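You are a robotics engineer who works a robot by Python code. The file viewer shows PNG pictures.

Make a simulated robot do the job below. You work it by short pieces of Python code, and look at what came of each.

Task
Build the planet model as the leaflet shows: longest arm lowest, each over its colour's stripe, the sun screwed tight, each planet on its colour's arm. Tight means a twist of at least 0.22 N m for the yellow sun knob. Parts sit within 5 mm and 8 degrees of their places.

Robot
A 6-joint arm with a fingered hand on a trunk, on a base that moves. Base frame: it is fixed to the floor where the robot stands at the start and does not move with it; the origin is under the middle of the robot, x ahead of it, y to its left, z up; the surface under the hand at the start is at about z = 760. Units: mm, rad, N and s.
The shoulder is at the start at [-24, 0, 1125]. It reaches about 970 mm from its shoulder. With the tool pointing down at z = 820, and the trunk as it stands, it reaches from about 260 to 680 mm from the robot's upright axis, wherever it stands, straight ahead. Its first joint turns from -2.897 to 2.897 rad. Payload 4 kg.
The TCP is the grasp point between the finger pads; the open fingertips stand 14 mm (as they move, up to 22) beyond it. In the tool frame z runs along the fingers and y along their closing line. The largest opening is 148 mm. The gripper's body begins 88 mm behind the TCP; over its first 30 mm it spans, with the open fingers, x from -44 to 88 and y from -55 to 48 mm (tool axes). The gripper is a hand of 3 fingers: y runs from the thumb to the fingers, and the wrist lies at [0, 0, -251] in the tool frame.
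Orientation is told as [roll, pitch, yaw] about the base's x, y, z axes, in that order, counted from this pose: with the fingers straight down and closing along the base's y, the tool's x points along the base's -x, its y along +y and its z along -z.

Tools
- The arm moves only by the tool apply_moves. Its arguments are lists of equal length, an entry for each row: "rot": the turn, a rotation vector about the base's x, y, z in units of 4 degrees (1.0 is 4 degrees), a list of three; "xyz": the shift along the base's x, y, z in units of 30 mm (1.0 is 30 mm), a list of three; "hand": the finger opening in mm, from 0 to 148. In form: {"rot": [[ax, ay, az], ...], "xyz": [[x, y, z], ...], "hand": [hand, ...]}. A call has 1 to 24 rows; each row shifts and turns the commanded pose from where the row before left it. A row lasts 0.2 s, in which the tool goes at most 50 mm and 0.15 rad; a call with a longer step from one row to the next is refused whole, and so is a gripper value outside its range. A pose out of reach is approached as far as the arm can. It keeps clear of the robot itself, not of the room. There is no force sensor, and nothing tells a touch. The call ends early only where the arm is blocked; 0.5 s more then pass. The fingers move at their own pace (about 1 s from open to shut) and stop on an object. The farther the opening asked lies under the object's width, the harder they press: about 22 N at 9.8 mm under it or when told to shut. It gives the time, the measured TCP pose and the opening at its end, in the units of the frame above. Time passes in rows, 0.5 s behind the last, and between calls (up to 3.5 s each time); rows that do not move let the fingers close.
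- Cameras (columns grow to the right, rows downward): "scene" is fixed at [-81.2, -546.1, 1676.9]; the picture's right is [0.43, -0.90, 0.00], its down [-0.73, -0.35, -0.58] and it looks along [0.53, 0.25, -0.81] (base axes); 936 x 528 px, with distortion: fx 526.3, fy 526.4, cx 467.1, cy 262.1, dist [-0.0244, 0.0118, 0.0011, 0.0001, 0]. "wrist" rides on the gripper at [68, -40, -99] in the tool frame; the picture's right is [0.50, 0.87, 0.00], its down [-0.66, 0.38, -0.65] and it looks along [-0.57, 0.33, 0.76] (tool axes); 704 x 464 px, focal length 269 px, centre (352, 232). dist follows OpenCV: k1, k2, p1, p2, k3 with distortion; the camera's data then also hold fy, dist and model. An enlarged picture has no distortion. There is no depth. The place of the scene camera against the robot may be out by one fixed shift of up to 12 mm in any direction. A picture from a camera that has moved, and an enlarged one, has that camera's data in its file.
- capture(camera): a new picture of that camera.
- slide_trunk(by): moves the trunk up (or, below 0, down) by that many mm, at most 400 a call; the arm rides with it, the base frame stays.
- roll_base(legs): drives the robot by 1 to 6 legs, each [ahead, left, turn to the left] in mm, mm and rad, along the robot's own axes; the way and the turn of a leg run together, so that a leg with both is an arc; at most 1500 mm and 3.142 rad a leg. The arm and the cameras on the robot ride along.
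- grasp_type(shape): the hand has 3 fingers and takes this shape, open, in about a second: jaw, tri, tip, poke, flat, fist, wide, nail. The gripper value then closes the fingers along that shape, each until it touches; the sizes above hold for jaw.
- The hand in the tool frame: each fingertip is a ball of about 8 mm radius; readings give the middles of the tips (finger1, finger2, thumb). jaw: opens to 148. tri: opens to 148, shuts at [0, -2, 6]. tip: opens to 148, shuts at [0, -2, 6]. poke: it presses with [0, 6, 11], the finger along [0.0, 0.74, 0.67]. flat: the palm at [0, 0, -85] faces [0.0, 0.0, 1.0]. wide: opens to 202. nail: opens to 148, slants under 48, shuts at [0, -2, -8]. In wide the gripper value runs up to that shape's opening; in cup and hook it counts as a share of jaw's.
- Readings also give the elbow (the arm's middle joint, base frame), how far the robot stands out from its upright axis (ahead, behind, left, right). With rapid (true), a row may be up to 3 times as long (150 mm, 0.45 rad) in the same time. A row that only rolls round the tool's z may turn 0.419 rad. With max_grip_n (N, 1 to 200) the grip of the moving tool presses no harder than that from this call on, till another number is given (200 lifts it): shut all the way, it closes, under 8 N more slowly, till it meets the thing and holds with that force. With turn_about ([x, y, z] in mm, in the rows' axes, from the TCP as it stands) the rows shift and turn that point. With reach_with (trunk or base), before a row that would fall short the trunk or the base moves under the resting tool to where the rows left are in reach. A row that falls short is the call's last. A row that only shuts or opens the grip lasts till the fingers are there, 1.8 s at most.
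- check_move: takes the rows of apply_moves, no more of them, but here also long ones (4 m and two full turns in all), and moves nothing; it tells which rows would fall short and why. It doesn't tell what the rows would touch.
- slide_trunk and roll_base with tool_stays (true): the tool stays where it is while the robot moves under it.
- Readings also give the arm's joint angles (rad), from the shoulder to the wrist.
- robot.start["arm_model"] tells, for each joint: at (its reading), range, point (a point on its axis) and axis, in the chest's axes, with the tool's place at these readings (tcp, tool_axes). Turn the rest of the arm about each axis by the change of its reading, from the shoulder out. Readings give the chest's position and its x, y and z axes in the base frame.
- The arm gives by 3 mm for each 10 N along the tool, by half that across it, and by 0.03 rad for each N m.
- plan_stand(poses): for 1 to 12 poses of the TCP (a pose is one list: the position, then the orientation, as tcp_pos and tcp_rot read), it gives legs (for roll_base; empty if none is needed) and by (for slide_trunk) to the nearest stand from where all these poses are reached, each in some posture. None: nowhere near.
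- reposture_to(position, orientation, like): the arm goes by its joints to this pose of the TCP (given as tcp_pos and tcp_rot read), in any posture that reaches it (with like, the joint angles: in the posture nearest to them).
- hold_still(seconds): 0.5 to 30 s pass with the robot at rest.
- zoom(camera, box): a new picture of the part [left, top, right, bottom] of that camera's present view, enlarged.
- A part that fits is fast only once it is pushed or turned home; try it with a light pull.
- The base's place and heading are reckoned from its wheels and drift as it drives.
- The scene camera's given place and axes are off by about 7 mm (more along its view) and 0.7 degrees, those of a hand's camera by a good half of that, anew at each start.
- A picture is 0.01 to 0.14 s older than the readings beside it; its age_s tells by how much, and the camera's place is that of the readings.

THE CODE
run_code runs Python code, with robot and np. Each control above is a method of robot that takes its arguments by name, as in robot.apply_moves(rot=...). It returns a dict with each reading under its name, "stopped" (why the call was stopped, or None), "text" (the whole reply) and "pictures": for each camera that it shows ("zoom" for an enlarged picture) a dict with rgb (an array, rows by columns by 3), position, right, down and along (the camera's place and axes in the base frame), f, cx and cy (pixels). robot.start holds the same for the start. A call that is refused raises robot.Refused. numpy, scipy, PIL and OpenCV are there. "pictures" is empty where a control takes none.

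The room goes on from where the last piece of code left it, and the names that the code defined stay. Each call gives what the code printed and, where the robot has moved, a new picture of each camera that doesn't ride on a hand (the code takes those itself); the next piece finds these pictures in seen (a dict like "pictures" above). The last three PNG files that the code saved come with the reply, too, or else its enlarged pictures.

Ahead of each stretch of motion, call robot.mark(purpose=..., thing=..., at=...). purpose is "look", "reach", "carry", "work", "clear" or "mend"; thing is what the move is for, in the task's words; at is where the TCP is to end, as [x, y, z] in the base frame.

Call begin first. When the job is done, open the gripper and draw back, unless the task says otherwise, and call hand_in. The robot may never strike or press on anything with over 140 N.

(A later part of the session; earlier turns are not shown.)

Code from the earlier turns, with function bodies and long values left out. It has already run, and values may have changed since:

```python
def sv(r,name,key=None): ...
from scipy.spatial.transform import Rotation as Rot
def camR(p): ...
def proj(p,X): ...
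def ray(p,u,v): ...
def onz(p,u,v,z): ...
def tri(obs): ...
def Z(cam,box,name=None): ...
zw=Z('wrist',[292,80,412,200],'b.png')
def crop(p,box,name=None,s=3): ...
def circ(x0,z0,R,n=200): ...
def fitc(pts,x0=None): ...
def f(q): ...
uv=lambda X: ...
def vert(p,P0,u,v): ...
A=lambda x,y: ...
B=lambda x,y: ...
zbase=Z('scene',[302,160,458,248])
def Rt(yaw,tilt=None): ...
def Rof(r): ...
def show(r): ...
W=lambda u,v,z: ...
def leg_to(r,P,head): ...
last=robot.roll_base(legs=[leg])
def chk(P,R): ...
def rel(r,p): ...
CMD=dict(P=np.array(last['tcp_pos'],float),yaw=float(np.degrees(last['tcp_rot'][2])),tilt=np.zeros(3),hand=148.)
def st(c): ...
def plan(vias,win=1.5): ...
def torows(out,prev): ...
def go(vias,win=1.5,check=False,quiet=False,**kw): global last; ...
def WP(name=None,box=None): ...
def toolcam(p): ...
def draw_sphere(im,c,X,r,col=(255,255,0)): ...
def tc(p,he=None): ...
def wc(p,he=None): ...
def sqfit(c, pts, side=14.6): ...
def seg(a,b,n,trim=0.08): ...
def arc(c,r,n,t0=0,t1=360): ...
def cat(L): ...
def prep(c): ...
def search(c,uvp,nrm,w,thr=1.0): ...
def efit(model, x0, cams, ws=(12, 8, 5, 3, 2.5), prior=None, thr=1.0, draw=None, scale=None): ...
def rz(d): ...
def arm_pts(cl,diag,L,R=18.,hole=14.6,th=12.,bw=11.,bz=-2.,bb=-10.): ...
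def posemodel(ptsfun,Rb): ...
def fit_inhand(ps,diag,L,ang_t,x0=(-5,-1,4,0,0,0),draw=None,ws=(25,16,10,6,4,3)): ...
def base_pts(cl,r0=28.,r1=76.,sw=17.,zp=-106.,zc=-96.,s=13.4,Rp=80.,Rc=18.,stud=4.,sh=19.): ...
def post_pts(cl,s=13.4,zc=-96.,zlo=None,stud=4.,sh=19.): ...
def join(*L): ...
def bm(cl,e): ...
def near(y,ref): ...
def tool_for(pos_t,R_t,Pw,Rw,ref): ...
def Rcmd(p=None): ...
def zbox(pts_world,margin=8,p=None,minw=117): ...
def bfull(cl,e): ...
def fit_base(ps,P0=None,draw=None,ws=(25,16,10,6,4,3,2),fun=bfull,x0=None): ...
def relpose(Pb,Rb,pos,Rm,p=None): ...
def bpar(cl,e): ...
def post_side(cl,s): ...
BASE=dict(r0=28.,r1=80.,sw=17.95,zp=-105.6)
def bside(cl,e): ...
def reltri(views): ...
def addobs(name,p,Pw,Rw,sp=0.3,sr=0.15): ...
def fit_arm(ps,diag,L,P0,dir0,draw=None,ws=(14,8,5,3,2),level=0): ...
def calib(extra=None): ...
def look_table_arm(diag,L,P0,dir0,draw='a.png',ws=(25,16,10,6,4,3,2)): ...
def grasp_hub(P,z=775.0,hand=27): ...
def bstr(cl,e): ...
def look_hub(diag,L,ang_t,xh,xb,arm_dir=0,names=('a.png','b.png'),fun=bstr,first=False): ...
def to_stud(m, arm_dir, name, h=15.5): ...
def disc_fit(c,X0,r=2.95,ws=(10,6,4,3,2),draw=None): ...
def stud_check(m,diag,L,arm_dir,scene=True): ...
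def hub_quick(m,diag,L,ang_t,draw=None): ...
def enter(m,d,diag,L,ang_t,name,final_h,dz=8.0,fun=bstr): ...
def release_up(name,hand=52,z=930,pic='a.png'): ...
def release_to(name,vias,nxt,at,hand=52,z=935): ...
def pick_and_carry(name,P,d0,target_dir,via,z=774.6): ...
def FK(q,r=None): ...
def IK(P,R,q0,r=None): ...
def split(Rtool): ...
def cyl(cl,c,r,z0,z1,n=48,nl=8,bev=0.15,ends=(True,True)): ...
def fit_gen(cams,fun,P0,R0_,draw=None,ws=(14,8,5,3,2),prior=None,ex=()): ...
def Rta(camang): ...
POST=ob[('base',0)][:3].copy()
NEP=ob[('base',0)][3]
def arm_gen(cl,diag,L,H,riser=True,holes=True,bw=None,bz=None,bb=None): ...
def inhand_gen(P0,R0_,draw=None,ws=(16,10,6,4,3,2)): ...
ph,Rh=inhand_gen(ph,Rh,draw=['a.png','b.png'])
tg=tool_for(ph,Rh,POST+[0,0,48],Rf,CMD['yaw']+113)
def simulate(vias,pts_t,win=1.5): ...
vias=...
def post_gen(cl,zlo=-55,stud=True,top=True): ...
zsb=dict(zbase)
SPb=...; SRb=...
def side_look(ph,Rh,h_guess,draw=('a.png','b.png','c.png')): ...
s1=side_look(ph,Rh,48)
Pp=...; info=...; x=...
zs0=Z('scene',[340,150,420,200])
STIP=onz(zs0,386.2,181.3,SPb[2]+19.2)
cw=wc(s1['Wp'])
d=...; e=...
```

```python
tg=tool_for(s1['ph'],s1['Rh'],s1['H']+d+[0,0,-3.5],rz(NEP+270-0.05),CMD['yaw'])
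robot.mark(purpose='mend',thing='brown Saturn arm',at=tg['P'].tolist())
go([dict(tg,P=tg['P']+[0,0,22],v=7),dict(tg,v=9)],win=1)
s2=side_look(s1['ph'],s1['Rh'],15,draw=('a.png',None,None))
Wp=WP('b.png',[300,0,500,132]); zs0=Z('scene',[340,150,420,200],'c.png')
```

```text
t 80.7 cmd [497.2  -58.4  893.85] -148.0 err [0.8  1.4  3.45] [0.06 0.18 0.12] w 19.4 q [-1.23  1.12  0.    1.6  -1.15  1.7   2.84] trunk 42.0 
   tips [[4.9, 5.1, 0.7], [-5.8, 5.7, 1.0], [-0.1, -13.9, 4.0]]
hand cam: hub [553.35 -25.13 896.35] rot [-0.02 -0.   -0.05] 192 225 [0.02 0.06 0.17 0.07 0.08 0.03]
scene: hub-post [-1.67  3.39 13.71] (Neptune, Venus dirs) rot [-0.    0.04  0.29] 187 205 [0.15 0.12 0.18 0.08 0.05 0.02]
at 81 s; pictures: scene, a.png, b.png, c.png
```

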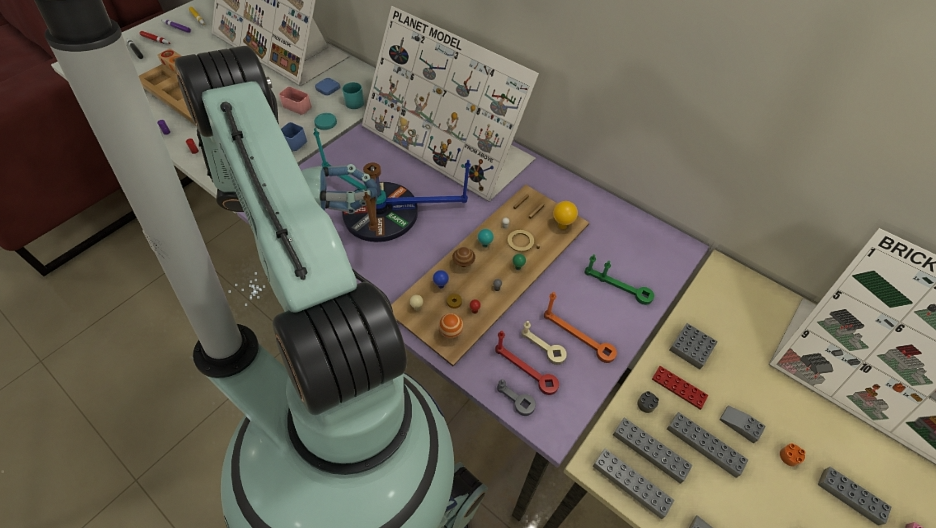

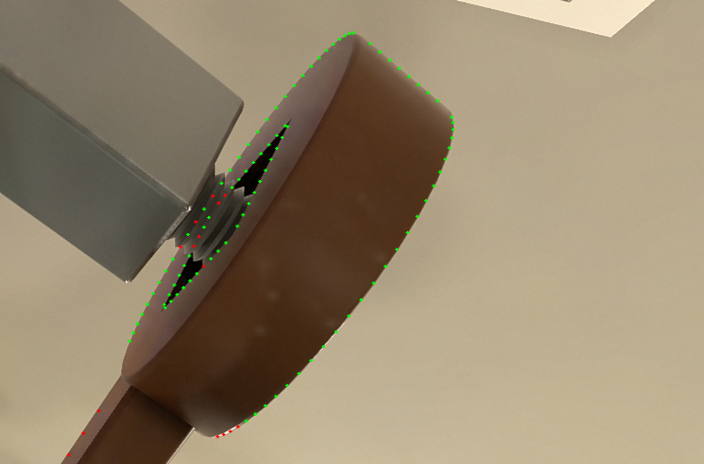

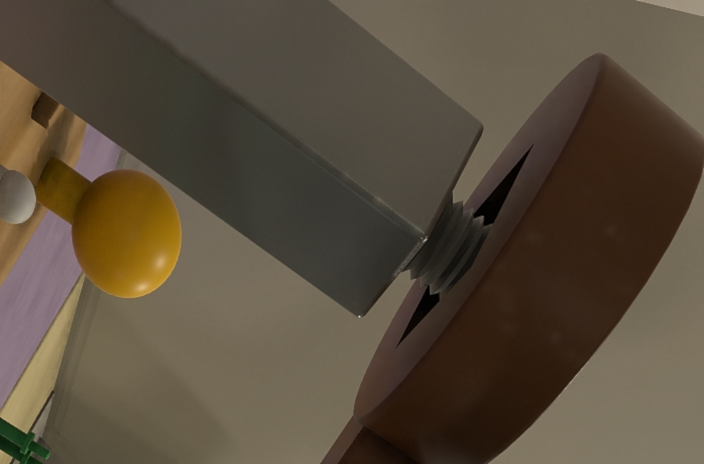

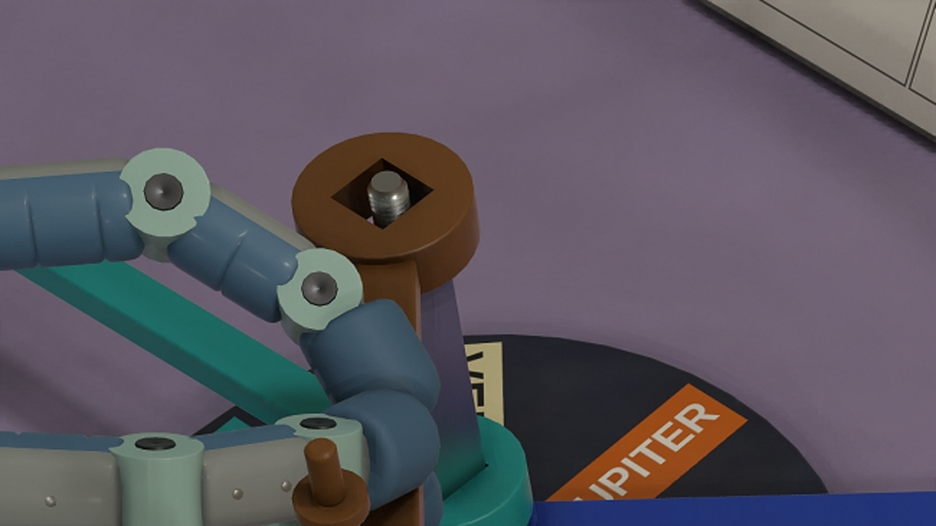

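```python
def post_side2(cl):
    P,T,v=post_gen(cl,stud=False,top=False); parts=[(P,T,v)]; s=14.03; cs=[rz(45+90*k)@np.array([s/2,s/2,0]) for k in range(4)]
    for k in range(4):
        a,b=cs[k],cs[(k+1)%4]; n=(a+b)/s; sg=seg(a*0.96,b*0.96,12,0.08); parts.append((sg[0],sg[1],((cl-a)@n>0)&(abs(np.linspace(-1,1,12))>-1)))
    return join(*parts)
def side_offset(s,Wp,P0,draw=None):
    Pp,Rp,x,info=fit_gen([wc(s['Wa']),wc(Wp)],lambda cl,e:post_side2(cl),P0,rz(NEP),draw=draw,ws=(14,8,5,3,2),prior=lambda x:x[3:6]*2); print('post',x,info['inl'],info['n'],info['sd'])
    print('hand cam only: hub-post',rz(NEP).T@(s['H']-Pp))
    zs0=Z('scene',[340,150,420,200])
    Ps,Rs,x,info=fit_gen([dict(zs0)],lambda cl,e:arm_gen(cl,1,45,88,riser=False),s['Ps'],s['Rs'],ws=(4,3,2),prior=lambda x:np.r_[(x[2]-s['Ps'][2])*3,x[3:]*10])
    Ts,r,i2=disc_fit(dict(zs0),STIP,ws=(4,3,2)); cw=wc(s['Wa'])
    d,e=reltri([(cw,s['H'],proj(cw,s['H'])[0],proj(cw,Pp)[0]),(zs0,Ps,proj(zs0,Ps)[0],proj(zs0,Ts-SRb[:,2]*19.4)[0])])
    print('two cams: hub-post',rz(NEP).T@-d,'miss',e[0],'stud px',proj(zs0,Ts)); return -d,Pp
d2,Pp=side_offset(s2,Wp,s2['H']-[0,0,16]+rz(NEP)@[1,0,0],draw=['a.png','b.png'])
```

```text
post [554.43 -27.93 880.2    0.11  -0.07  -0.02] 87 87 [0.05 0.08 0.02 0.14 0.08 0.24]
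hand cam only: hub-post [-2.94  0.57 16.14]
two cams: hub-post [-1.09  0.37 16.24] miss 0.1648671648623298 stud px [[386.19 181.28]]
at 81 s; pictures: a.png, b.png
```

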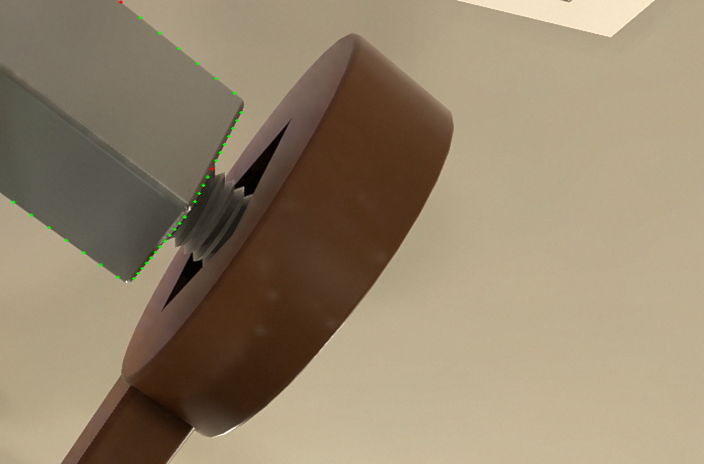

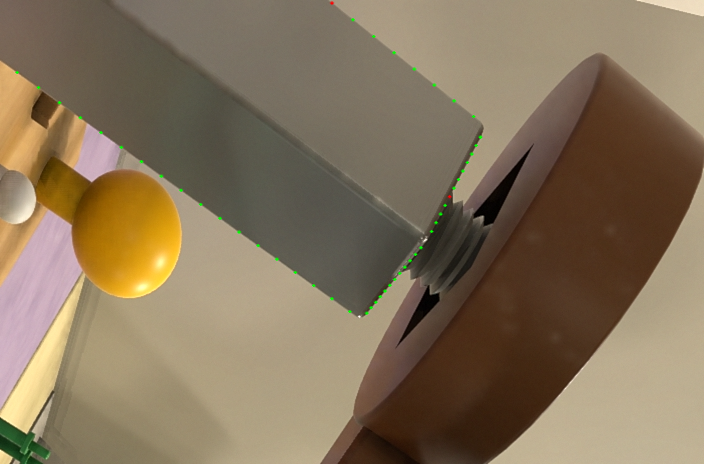

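```python
robot.mark(purpose='mend',thing='brown Saturn arm onto the post',at=(CMD['P']-[0,0,45]).tolist())
dd=rz(NEP)@np.array([1.09,-0.45,0])
go([dict(d=dd,n=1.5),dict(d=[0,0,-7.3],v=3)],win=1)
s3=side_look(s2['ph'],s2['Rh'],9,draw=('a.png',None,None))
Wp=WP('b.png',[300,0,500,132]); zs0=Z('scene',[340,150,420,200],'c.png')
print(s3['ph']-s2['ph'])
```

```text
t 82.0 cmd [497.4  -59.57 886.55] -148.0 err [ 1.3  -1.03  1.95] [0.06 0.18 0.12] w 19.4 q [-1.23  1.13  0.    1.59 -1.15  1.69  2.85] trunk 42.0 
   tips [[4.9, 5.1, 0.7], [-5.8, 5.7, 1.0], [-0.1, -13.9, 4.0]]
hand cam: hub [554.09 -26.97 889.2 ] rot [ 0.37  0.16 -0.45] 170 207 [0.02 0.05 0.15 0.08 0.07 0.03]
scene: hub-post [-0.45  2.19  6.55] (Neptune, Venus dirs) rot [-0.02  0.1   0.29] 181 197 [0.16 0.13 0.19 0.09 0.06 0.03]
[0.1  0.28 0.83]
at 82 s; pictures: scene, a.png, b.png, c.png
```

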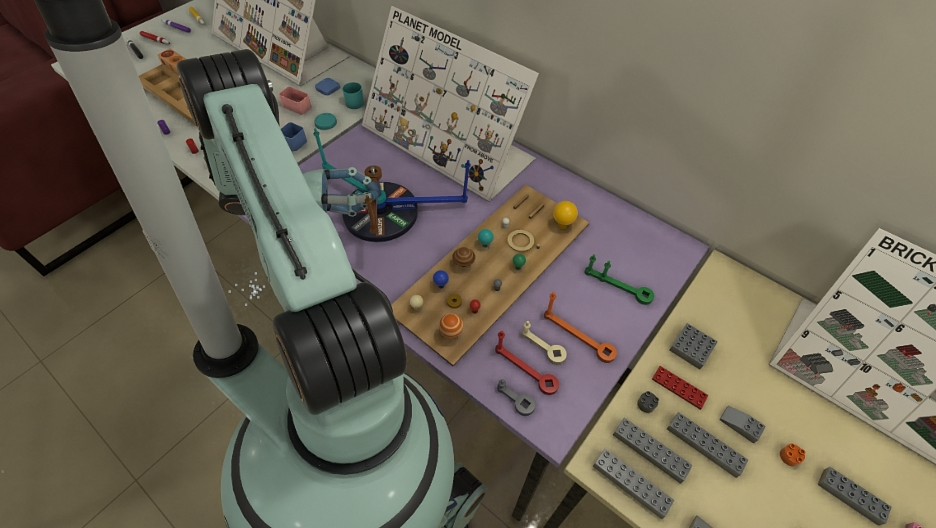

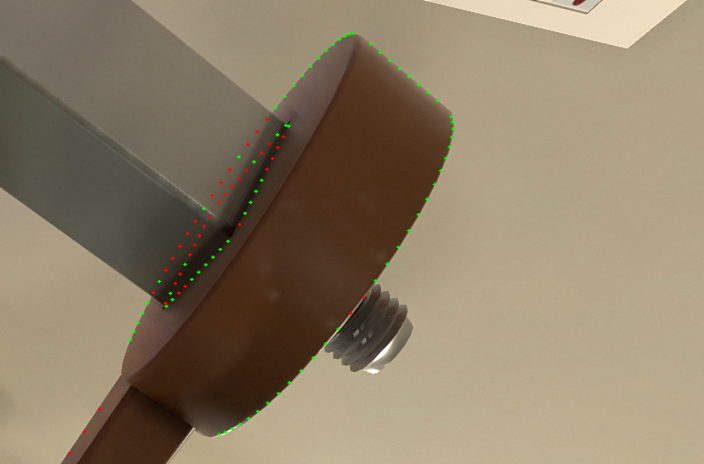

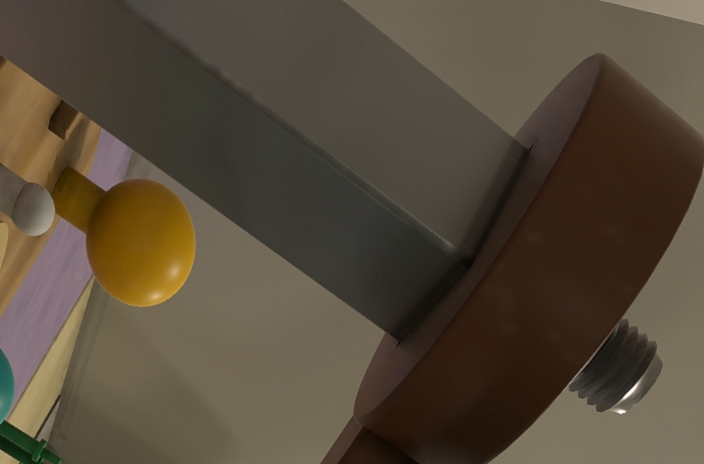

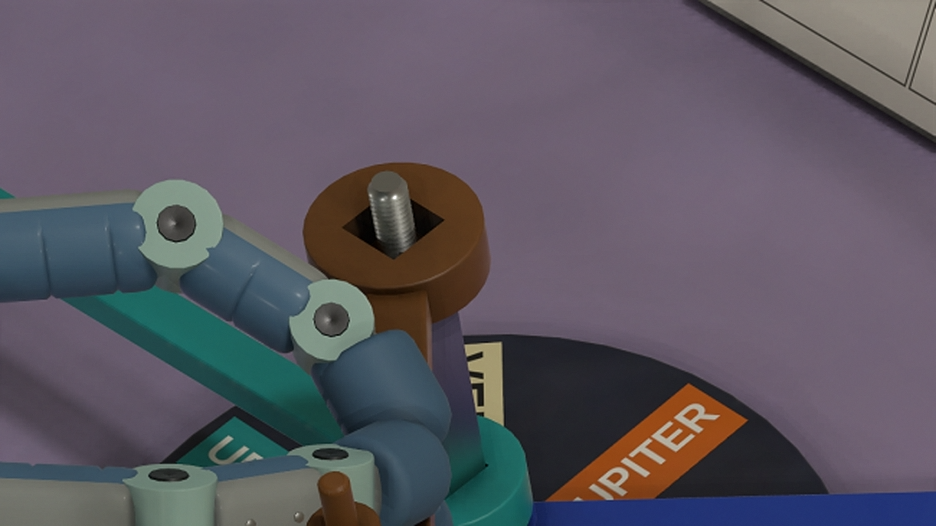

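```python
def hubshift(s):
    Wa=WP(None,[380,5,560,145]); Wb=WP(None,[250,100,480,370])
    p,R,x,info=fit_gen([tc(Wa),tc(Wb)],lambda cl,e:arm_gen(cl,1,152,88,holes=False),s['ph'],s['Rh'],ws=(12,8,5,3),draw=['a.png']); print('shift',p-s['ph'],x[3:],info['inl'],info['n']); return p-s['ph']
for dz in (16,28):
    go([dict(d=[0,0,-dz],v=6)],win=1)
    sh=hubshift(s2)
    if abs(sh[1])>1.5: break
Z('scene',[325,140,425,240],'b.png');
```

```text
t 83.0 cmd [497.4  -59.57 870.55] -148.0 err [0.5  0.27 3.25] [0.01 0.15 0.12] w 19.4 q [-1.22  1.17  0.    1.57 -1.16  1.68  2.86] trunk 42.0 
   tips [[4.9, 5.1, 0.7], [-5.8, 5.7, 1.0], [-0.1, -13.9, 4.0]]
shift [0.09 0.27 0.82] [ 0.27 -0.38  0.13] 150 189
t 84.5 cmd [497.4  -59.57 842.55] -148.0 err [1.3  0.97 2.75] [0.06 0.18 0.12] w 19.4 q [-1.22  1.24  0.    1.51 -1.16  1.68  2.88] trunk 42.0 
   tips [[4.9, 5.1, 0.7], [-5.8, 5.7, 1.0], [-0.1, -13.9, 4.0]]
shift [0.06 0.27 0.79] [ 0.19 -0.43  0.17] 153 188
at 85 s; pictures: scene, a.png, b.png
```

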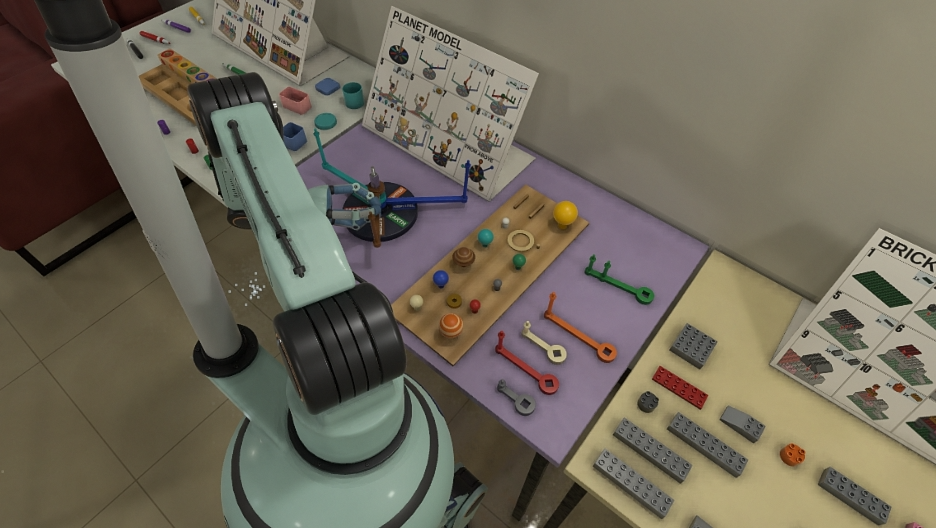

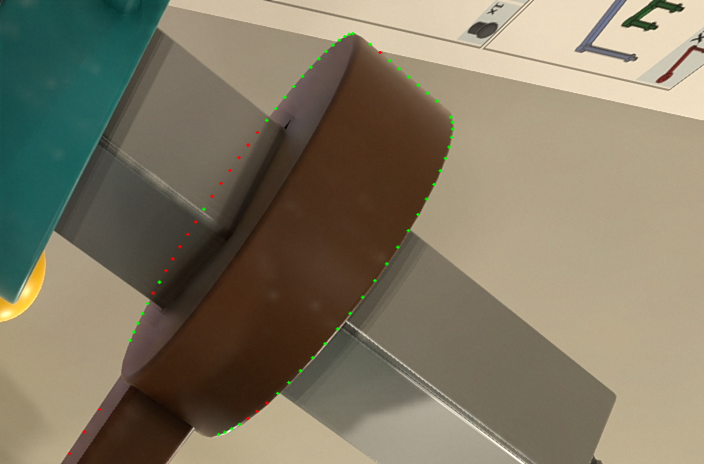

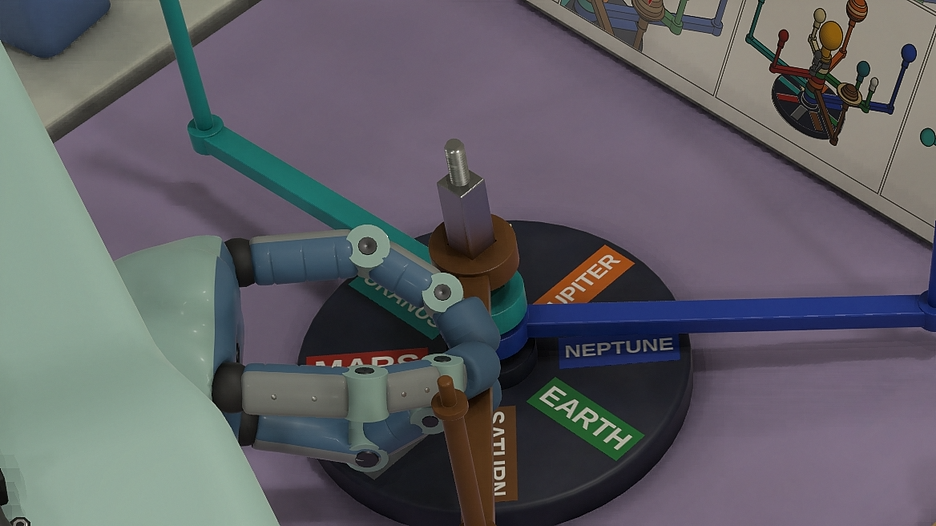

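```python
back=-Rcmd()[:,2]; P0=CMD['P'].copy(); t0=CMD['tilt'].copy()
v1=[dict(hand=36,n=2.5),dict(n=0.4),dict(P=P0+back*38,v=16),dict(P=P0+back*48+[0,0,135],v=35)]
v2=[dict(P=W(520,-110,1005),tilt=0.45*t0,yaw=-141,hand=52,w=7.5),dict(P=W(615,-420,945),tilt=np.zeros(3),yaw=-132,w=7.5),dict(P=W(571.5+63,-464-52,900))]
simulate(v1+v2,[np.array([0,0,14.]),np.array([80,-50,-100.]),np.array([0,-65,-42.])]); go(v1+v2,check=True);
```

```text
[-1.22  1.25  1.51 -1.16  1.68  2.88] 0.0 0.12 | [507.  57. 841.] [475. 198. 807.] [459. 102. 784.] wrist [317. 238. 879.]
[-1.22  1.25  1.51 -1.16  1.68  2.88] 0.0 0.12 | [506.  57. 841.] [475. 198. 807.] [459. 102. 784.] wrist [317. 238. 879.]
[-1.25  1.26  1.47 -1.13  1.7   2.86] 0.0 0.14 | [492.  71. 844.] [460. 212. 810.] [445. 116. 787.] wrist [302. 252. 882.]
[-1.29  1.2   1.49 -1.1   1.74  2.83] 0.0 0.17 | [478.  85. 877.] [446. 225. 844.] [431. 129. 821.] wrist [288. 265. 916.]
[-1.31  1.04  1.57 -1.09  1.78  2.77] 0.0 0.23 | [474.  88. 946.] [442. 229. 913.] [427. 133. 890.] wrist [285. 269. 985.]
[-1.29  0.84  1.76 -1.06  1.66  2.74] 0.0 0.26 | [481.  58. 984.] [446. 200. 964.] [428. 106. 936.] wrist [ 296.  234. 1054.]
[-1.19  0.57  2.04 -1.06  1.37  2.68] 0.0 0.32 | [499. -10. 987.] [460. 133. 997.] [437.  43. 959.] wrist [ 333.  149. 1119.]
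[-1.    0.31  2.25 -1.06  1.09  2.49] 0.0 0.32 | [516. -77. 991.] [ 479.   61. 1030.] [450. -22. 984.] wrist [ 380.   54. 1177.]
[-0.7   0.12  2.36 -1.01  0.8   2.16] 0.0 0.2 | [ 536. -149.  987.] [ 504.  -19. 1050.] [468. -97. 999.] wrist [ 432.  -50. 1209.]
[-0.33  0.07  2.38 -0.86  0.54  1.67] 0.0 0.18 | [ 559. -229.  970.] [ 533. -107. 1050.] [ 493. -182.  996.] wrist [ 484. -157. 1213.]
[ 0.03  0.14  2.28 -0.37  0.45  0.85] 0.0 0.29 | [ 583. -309.  953.] [ 563. -198. 1049.] [ 519. -268.  993.] wrist [ 538. -267. 1211.]
[0.3  0.3  2.05 0.01 0.61 0.21] 0.0 0.51 | [ 606. -389.  937.] [ 595. -290. 1046.] [ 546. -356.  989.] wrist [ 594. -378. 1201.]
[ 0.46  0.48  1.85  0.09  0.7  -0.02] 0.0 0.72 | [ 625. -468.  909.] [ 617. -374. 1023.] [ 567. -438.  965.] wrist [ 625. -468. 1173.]
[ 0.53  0.58  1.74  0.1   0.71 -0.1 ] 0.0 0.83 | [ 634. -516.  886.] [ 627. -422. 1000.] [ 577. -486.  942.] wrist [ 634. -516. 1151.]
27 rows: every row is in reach
fingertips at the last pose, as now bent (base frame): [[493.0, -658.0, 901.0], [486.0, -666.0, 901.0], [475.0, -649.0, 898.0]]
at 85 s; pictures: scene
```

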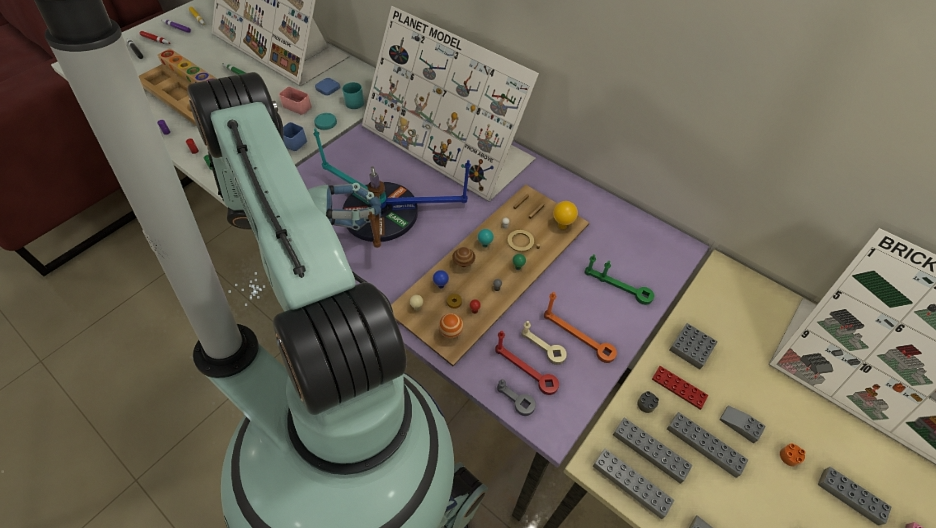

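```python
v1[-1]['P']=P0+back*48+[0,0,150]; v2[0]['P']=W(520,-110,1015)
robot.mark(purpose='clear',thing='brown Saturn arm',at=v1[-1]['P'].tolist())
go(v1,win=1)
robot.mark(purpose='reach',thing='orange Jupiter arm',at=W(571.5,-464,775).tolist())
go(v2)
Z('scene',[300,110,500,270],'a.png');
```

```text
t 87.6 cmd [472.33 -19.23 999.5 ] -148.0 err [1.87 0.73 2.2 ] [0.15 0.24 0.23] w 36.5 q [-1.33  0.93  0.    1.62 -1.09  1.81  2.71] trunk 42.0 
   tips [[22.3, 13.0, 6.4], [-21.9, 12.5, 6.4], [0.2, -25.9, 6.1]]
t 91.7 cmd [ 485.29 -658.29  900.  ] -132.0 err [-0.59  0.49  2.9 ] [ 0.17 -0.07  0.45] w 51.0 q [ 0.54  0.58  0.    1.73  0.11  0.72 -0.12] trunk 42.0 
   tips [[28.9, 17.3, 6.3], [-28.3, 17.4, 6.0], [0.7, -33.7, 6.3]]
at 92 s; pictures: scene, a.png
```

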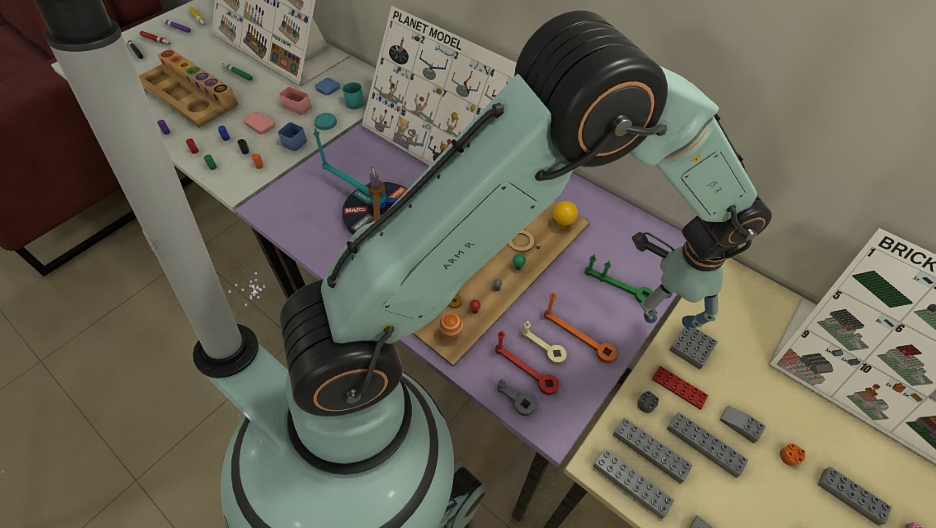

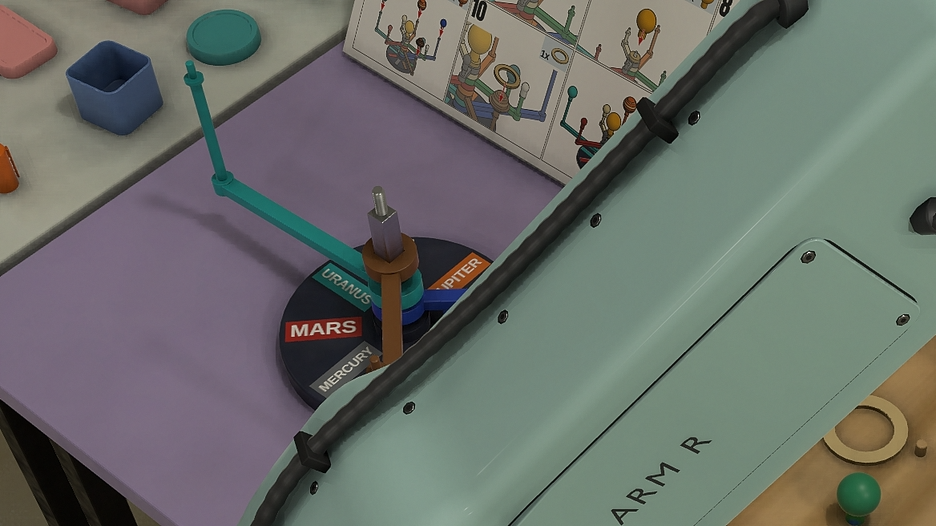

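```python
def chestT(r): return np.array(r['chest axes']).T,np.array(r['chest position'])
r0=last; C0,c0=chestT(r0)
leg=leg_to(last,W(134,-215,0),last['robot x, y, heading'][2]); print(leg)
robot.mark(purpose='reach',thing='orange Jupiter arm',at=W(571.5,-464,775).tolist())
last=robot.roll_base(legs=[leg]); show(last)
C1,c1=chestT(last); M=C1@C0.T; dyaw=np.degrees(np.arctan2(M[1,0],M[0,0]))
CMD['P']=c1+rz(dyaw)@(CMD['P']-c0); CMD['yaw']+=dyaw; print(CMD, np.array(last['tcp_pos'])-CMD['P'])
last=robot.slide_trunk(by=-70); show(last); print(last['text'])
```

```text
[-61.25466793005268, 53.70728691426918, 0.0]
t 93.2 tcp [ 438.8 -593.7  901.7] rot [   0.      0.06 -131.55] w 51.0 stop None
   q [ 0.54  0.58  0.    1.74  0.11  0.72 -0.12] base [81.6, -242.1, -0.231] trunk [-275.0, 42.0] tips [[28.9, 17.3, 6.3], [-28.3, 17.4, 6.0], [0.7, -33.7, 6.3]]
{'P': array([ 438.35, -592.42,  901.  ]), 'yaw': np.float64(-131.99071167212665), 'tilt': array([0., 0., 0.]), 'hand': 52.0} [ 0.45 -1.28  0.7 ]
t 94.6 tcp [ 440.4 -593.5  832.3] rot [  -0.17    0.   -131.55] w 51.0 stop None
   q [ 0.53  0.56  0.    1.69  0.13  0.75 -0.12] base [81.5, -241.9, -0.231] trunk [-205.0, 112.0] tips [[28.9, 17.3, 6.3], [-28.3, 17.4, 6.0], [0.7, -33.7, 6.3]]
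time: 94.6
tcp_pos: [440.4, -593.5, 832.3]
tcp_rot: [-0.003, 0.0, -2.296]
grip_width: 51.0
shape: jaw
fingertips: [[28.9, 17.3, 6.3], [-28.3, 17.4, 6.0], [0.7, -33.7, 6.3]]
joint angles: [0.527, 0.557, 0.0, 1.688, 0.133, 0.749, -0.12]
elbow: [264.3, -401.1, 1312.7]
trunk travel left (down, up): [-205.0, 112.0]
robot x, y, heading: [81.5, -241.9, -0.231]
stands out: [494.0, 307.0, 357.0, 334.0]
chest position: [16.3, -224.4, 1057.9]
chest axes: [[0.9587, -0.2227, -0.1772], [0.2262, 0.9741, 0.0], [0.1726, -0.0401, 0.9842]]
at 95 s; pictures: scene
```

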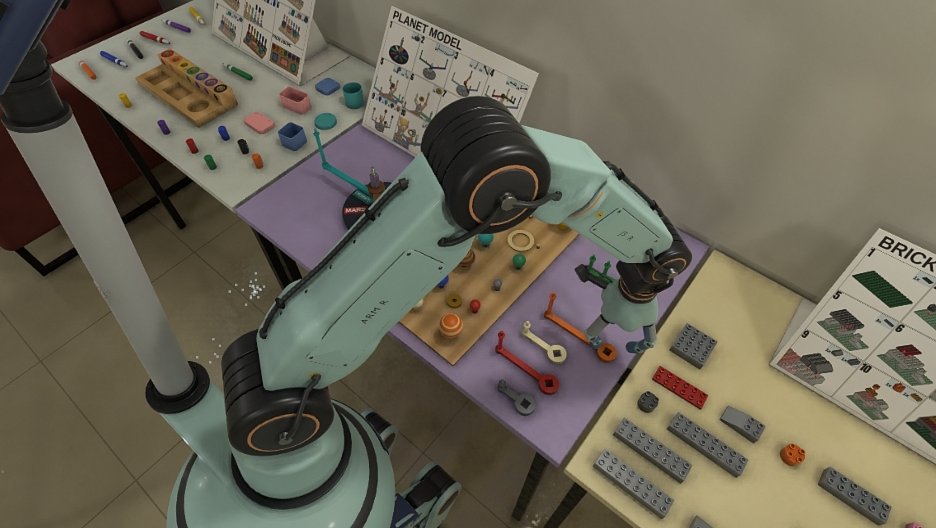

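```python
STAND=1
CMD['P']=(FK(last['joint angles'])[0]+np.array(last['tcp_pos']))/2; CMD['yaw']=-131.6; print(CMD)
def find_arm(diag,L,P0,dir0,draw='a.png'):
    p=WP(); best=None
    for dx in (-8,0,8):
        for dy in (-8,0,8):
            P,R,x,info=fit_arm([p],diag,min(L,100),np.array(P0)+[dx,dy,0],dir0,ws=(6,4,2),level=3)
            if best is None or info['inl']>best[1]: best=(P,info['inl'],np.degrees(np.arctan2(R[1,0],R[0,0])))
    return look_table_arm(diag,L,best[0],best[2],draw=draw,ws=(10,6,4,3))
def lower_and_grip(name,diag,L,P,d0,hand=25):
    robot.mark(purpose='reach',thing=name,at=[P[0],P[1],P[2]+1])
    go([dict(P=[P[0],P[1],P[2]+14],v=22),dict(P=[P[0],P[1],P[2]+4],v=8)],win=1,quiet=True)
    P2,R2,d2,p1=look_table_arm(diag,L,P,d0,draw='a.png',ws=(10,6,4,3)); e=P2-CMD['P']; print('hub from TCP',e)
    if np.abs(e-[0,0,-4]).max()>3.5: print('unexpected'); return None
    go([dict(P=[P2[0],P2[1],P2[2]+2.0],hand=44,n=1.5),dict(P=[P2[0],P2[1],P2[2]+0.6],hand=36,n=1),dict(hand=hand,n=1),dict(n=1.2)],win=0.8)
    robot.mark(purpose='carry',thing=name,at=(POST+[0,0,46]).tolist())
    go([dict(d=[0,0,8],v=6),dict(d=[0,0,22],v=14)],win=1.2,quiet=True)
    ang_t=CMD['yaw']+180-d2; ang_t=near(ang_t,0)
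    _,_,xh,_=fit_inhand([WP()],diag,L,ang_t,[-0.4,-0.4,1,0,0,0],ws=(5,4,3,2))
    d=Rcmd()@rz(ang_t)[:,0]
    pos,Rm,xh,i1=fit_inhand([WP(None,[297,168,414,245]),WP(None,zbox([CMD['P']+15*d,CMD['P']+min(L,120)*d],margin=22))],diag,L,ang_t,xh,draw=['b.png'],ws=(14,8,5,3,2))
    print('in hand',xh,i1['inl'],i1['n'],'ang_t',round(ang_t,1),'w',last['grip_width'])
    return dict(pos=pos,Rm=Rm,xh=xh,ang_t=ang_t,diag=diag,L=L,name=name)
P,R,d0,p1=find_arm(0,120,W(571.5,-464,772),77)
```

```text
{'P': array([ 439.57, -592.96,  831.94]), 'yaw': -131.6, 'tilt': array([0., 0., 0.]), 'hand': 52.0}
arm at [ 437.6  -595.9   771.64] [ 572.72 -467.53  771.64] dir 76.88 tilt [ 0.35 -0.  ] 267 282
at 95 s; pictures: a.png
```

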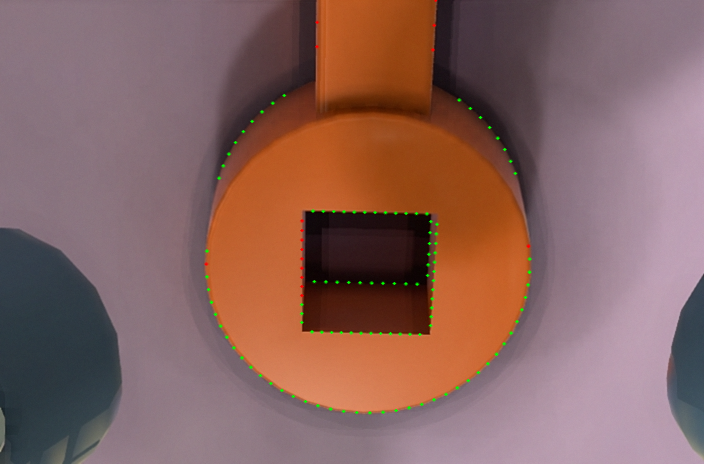

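```python
print(IK(POST+[0,0,46],Rt(CMD['yaw']+(NEP+45-d0)),[-0.6,0.5,0,1.5,-0.1,0.9,2.7]))
H=lower_and_grip('orange Jupiter arm',0,120,P,d0)
```

```text
(array([-0.64,  0.45,  0.  ,  1.57, -0.13,  0.98,  2.77]), np.float64(2.0618590963805552e-13), np.float64(0.23233421301806123))
arm at [ 438.22 -594.87  772.59] [ 573.07 -466.37  772.59] dir 76.92 tilt [0.21 0.12] 267 284
hub from TCP [ 0.63  1.03 -3.06]
t 97.5 cmd [ 438.22 -594.87  773.19] -131.6 err [ 0.08 -0.83  0.11] [0.11 0.13 0.05] w 38.6 q [ 0.52  0.67  0.    1.69  0.15  0.64 -0.14] trunk 112.0 
   tips [[18.3, 11.0, 4.4], [-19.2, 11.0, 3.1], [-0.8, -24.2, 3.9]]
in hand [-0.58 -1.15  0.53 -0.81 -0.22  0.65] 175 181 ang_t -28.5 w 38.6
at 99 s; pictures: scene, a.png, b.png
```

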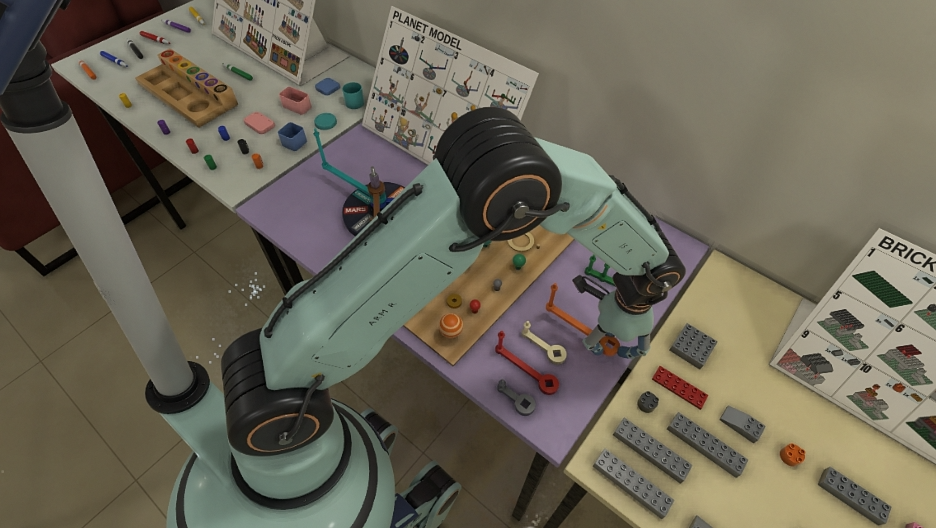

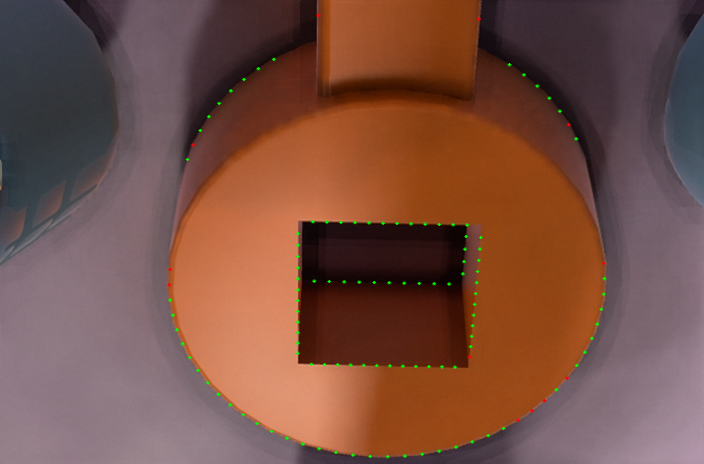

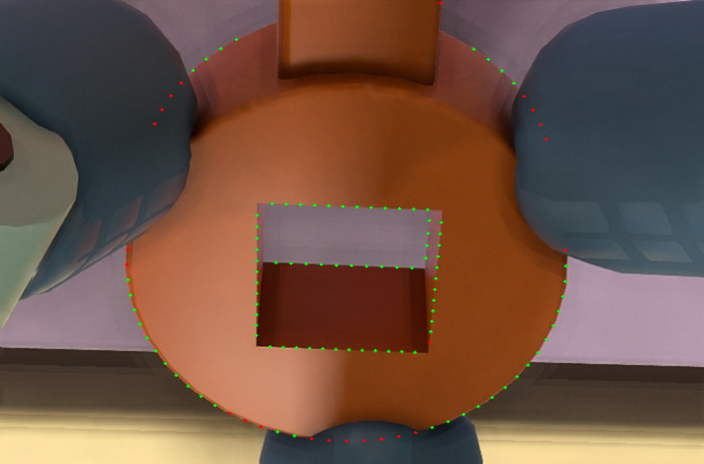

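```python
def carry_arm(H,arm_dir,yaw_ref,via,hover=48):
    tg=tool_for(H['pos'],H['Rm'],POST+[0,0,hover],rz(NEP+arm_dir),yaw_ref); y0=CMD['yaw']; dy=tg['yaw']-y0
    robot.mark(purpose='carry',thing=H['name'],at=tg['P'].tolist())
    vias=[dict(d=[0,0,60],v=30),dict(P=via,yaw=y0+0.5*dy,v=40,w=7),dict(tg,P=tg['P']+[0,0,32],v=40,w=7),dict(tg,v=16)]
    return go(vias,win=2.5)
def refind_base():
    p=WP(); best=None
    for dx in (-6,0,6):
        for dy in (-6,0,6):
            Pb,Rb,xb,info=fit_base([p],P0=POST+[dx,dy,0],ws=(6,4,2),fun=bstr)
            if best is None or info['inl']>best[1]: best=(xb,info['inl'])
    return best[0]
carry_arm(H,45,CMD['yaw']-90,W(560,-190,965))
WP('c.png'); xb=refind_base(); print(xb)
m1=look_hub(0,120,H['ang_t'],H['xh'],xb,45)
```

```text
t 103.5 cmd [555.19 -28.72 931.12] -220.8 err [ 1.11  0.42 -0.82] [-0.08 -0.17  0.25] w 38.7 q [-0.64  0.44  0.    1.58 -0.13  0.96  2.76] trunk 112.0 
   tips [[17.8, 9.9, 2.7], [-19.2, 11.0, 3.1], [-0.8, -24.2, 3.9]]
[537.51 -33.05 878.39   2.53  -8.65  -0.27]
hub [-0.39 -1.18  0.35 -1.12 -0.26  0.71] 160 182 base [535.26 -27.38 876.62  -0.17  -9.56   0.39] 64 89 [0.39 0.37 0.28]
lateral [28.71 -0.31  4.83] top height 50.02 rot [-0.03  9.79 -0.47]
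at 104 s; pictures: scene, c.png, b.png, a.png
```

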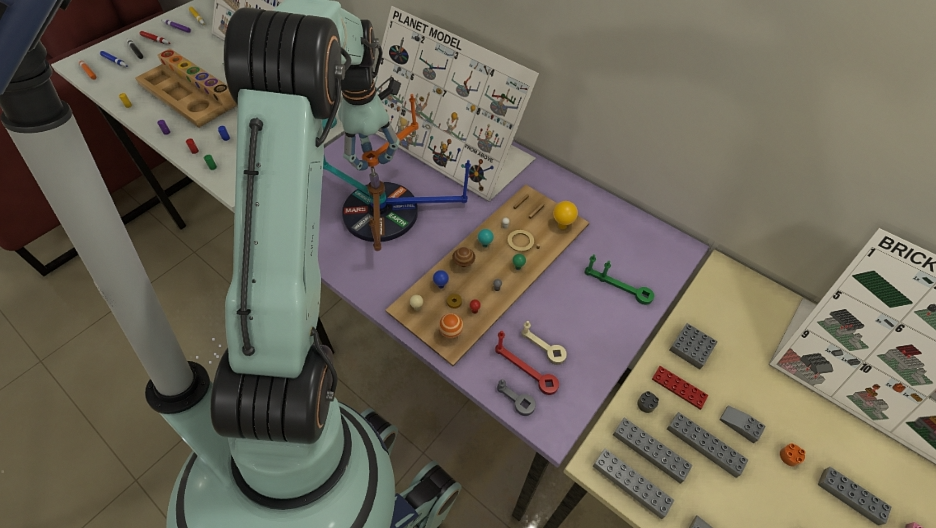

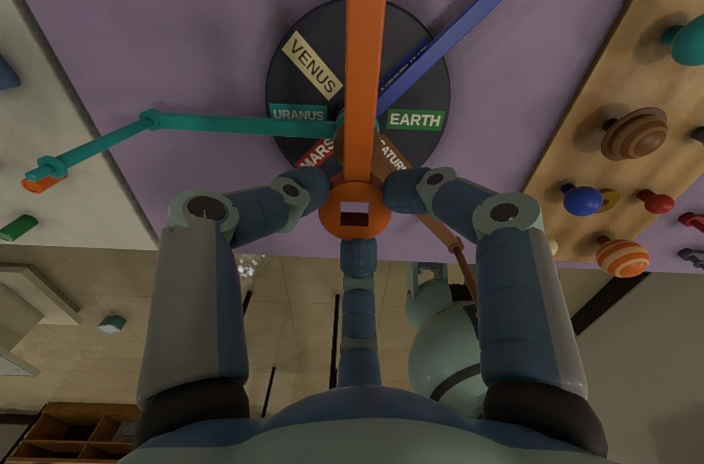

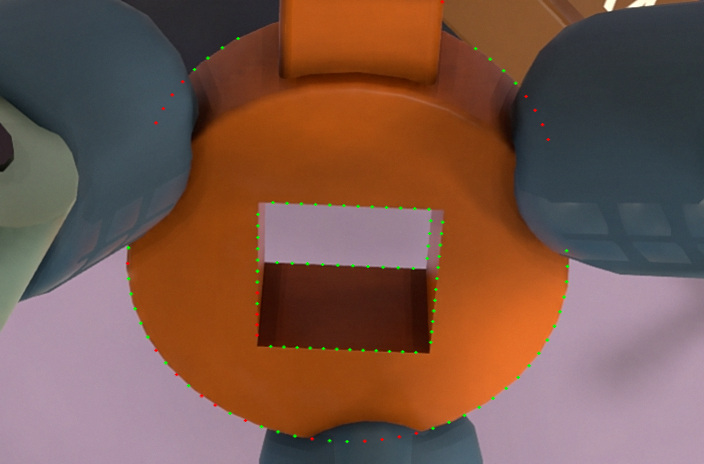

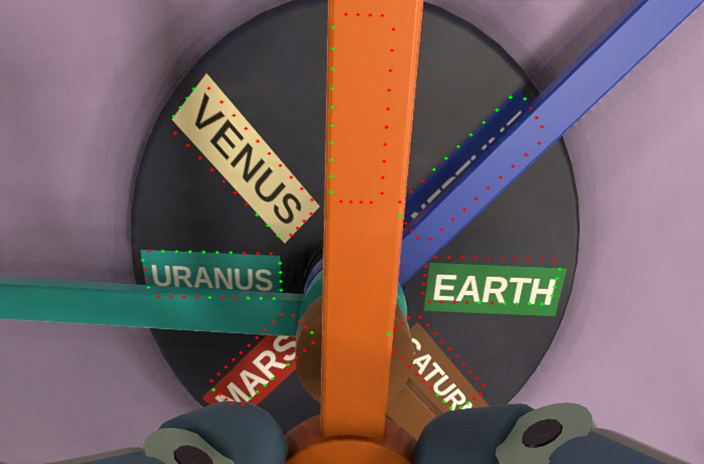

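```python
def plate(cl,R,z1,z0): return cyl(cl,(0,0),R,z0,z1,120,2,bev=0.3)
P_,R_,x,info=fit_gen([dict(zw)],lambda cl,e:join(base_pts(cl,**BASE),plate(cl,e[0],-106.2,e[1])),[552,-24,877],rz(-57.8),ex=[85,-121],ws=(8,5,3,2)); print(x,info['inl'],info['n'])
PL=x[6:].copy()
ONPOST=[(0,-75),(135,-63),(270,-35)]
def bvis(cl,e):
    P,T,v=join(base_pts(cl,**BASE),plate(cl,PL[0],-106.2,PL[1]))
    for a,z in ONPOST+HELD:
        for zz in (z-2,z-11):
            if cl[2]<zz+5: continue
            q=(P+(cl-P)*((zz-P[:,2])/(cl[2]-P[:,2]))[:,None])@rz(a)
            v=v&~(((q[:,0]>0)&(abs(q[:,1])<8))|(np.linalg.norm(q[:,:2],axis=1)<20))
    return P,T,v
def fit_base(ps,P0=None,draw=None,ws=(25,16,10,6,4,3,2),fun=None,x0=None):
    Rb=rz(NEP); m=posemodel(bvis,Rb)
    x,info=efit(m,np.r_[POST if P0 is None else P0,0,0,0] if x0 is None else x0,[wc(p) for p in ps],draw=draw,ws=ws,prior=lambda x:np.r_[x[3:5]*3,x[5]*0.5,(x[2]-POST[2])*0.3])
    return x[:3],Rot.from_rotvec(np.radians(x[3:6])).as_matrix()@Rb,x,info
HELD=[(45,48)]
xb=refind_base(); print(xb)
m1=look_hub(0,120,H['ang_t'],m1['xh'],xb,45)
```

```text
[ 553.42  -23.28  877.57   -0.1     0.77    0.04   84.46 -124.13] 308 310
[552.54 -27.99 883.94   0.03  -0.1   -0.15]
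hub [-0.39 -1.18  0.36 -1.12 -0.25  0.84] 154 180 base [552.36 -28.09 883.71   0.1   -0.1   -0.13] 159 165 [0.3  0.26 0.1 ]
lateral [3.39 0.6  0.01] top height 47.06 rot [-0.31  0.33 -0.05]
at 104 s; pictures: b.png, a.png
```

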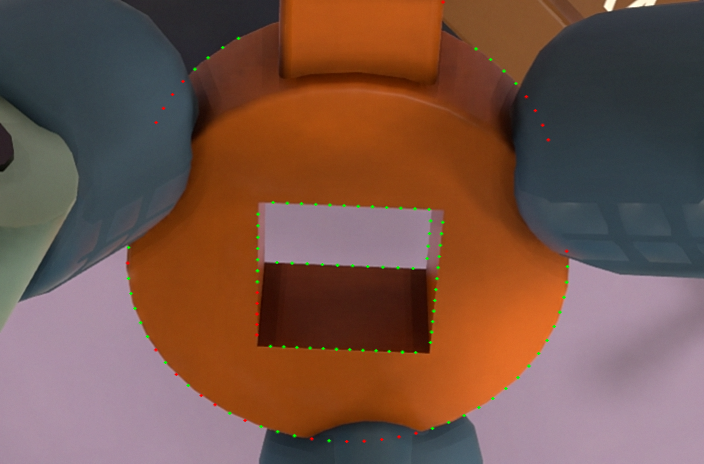

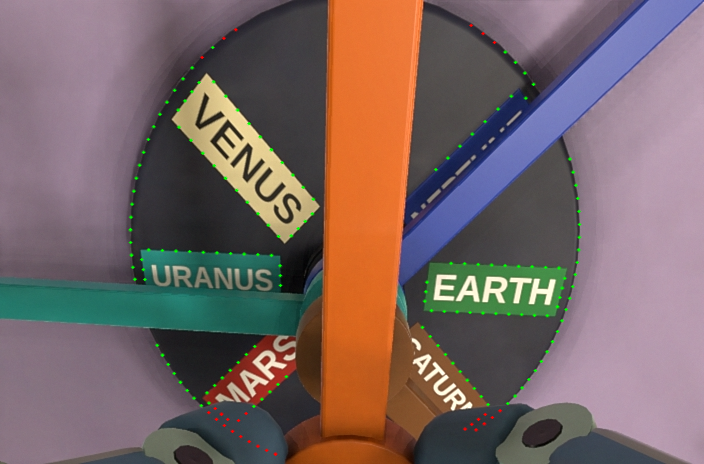

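```python
POST=m1['Pb'].copy(); NEP+=m1['xb'][5]; m1['xb']=np.r_[POST,m1['xb'][3:5],0]
to_stud(m1,45,'orange Jupiter arm')
HELD=[(45,15)]
m2=look_hub(0,120,H['ang_t'],m1['xh'],m1['xb'],45,names=('a.png',None))
d=stud_check(m2,0,120,45)
```

```text
t 105.0 cmd [551.88 -29.24 899.55] -220.8 err [0.42 0.94 0.35] [-0.16 -0.27  0.2 ] w 38.7 q [-0.63  0.47  0.    1.64 -0.14  0.87  2.76] trunk 112.0 
   tips [[18.4, 11.2, 2.9], [-19.2, 11.0, 3.1], [-0.8, -24.2, 3.9]]
hub [-0.56 -1.29  0.34 -0.87  0.11  1.46] 154 172 base [553.19 -27.7  882.9    0.08  -0.03   0.1 ] 158 168 [0.24 0.26 0.09]
lateral [-0.87 -0.17 -0.  ] top height 16.33 rot [-0.02 -0.5  -0.72]
wrist-only hub-stud [-1.28  0.29 -2.87] r 3.0 39
two cameras hub-stud [-1.48  0.33 -3.14] miss 0.0 scene stud px [[386.21 181.29]] 40 140 152
at 105 s; pictures: scene, a.png, b.png, c.png
```

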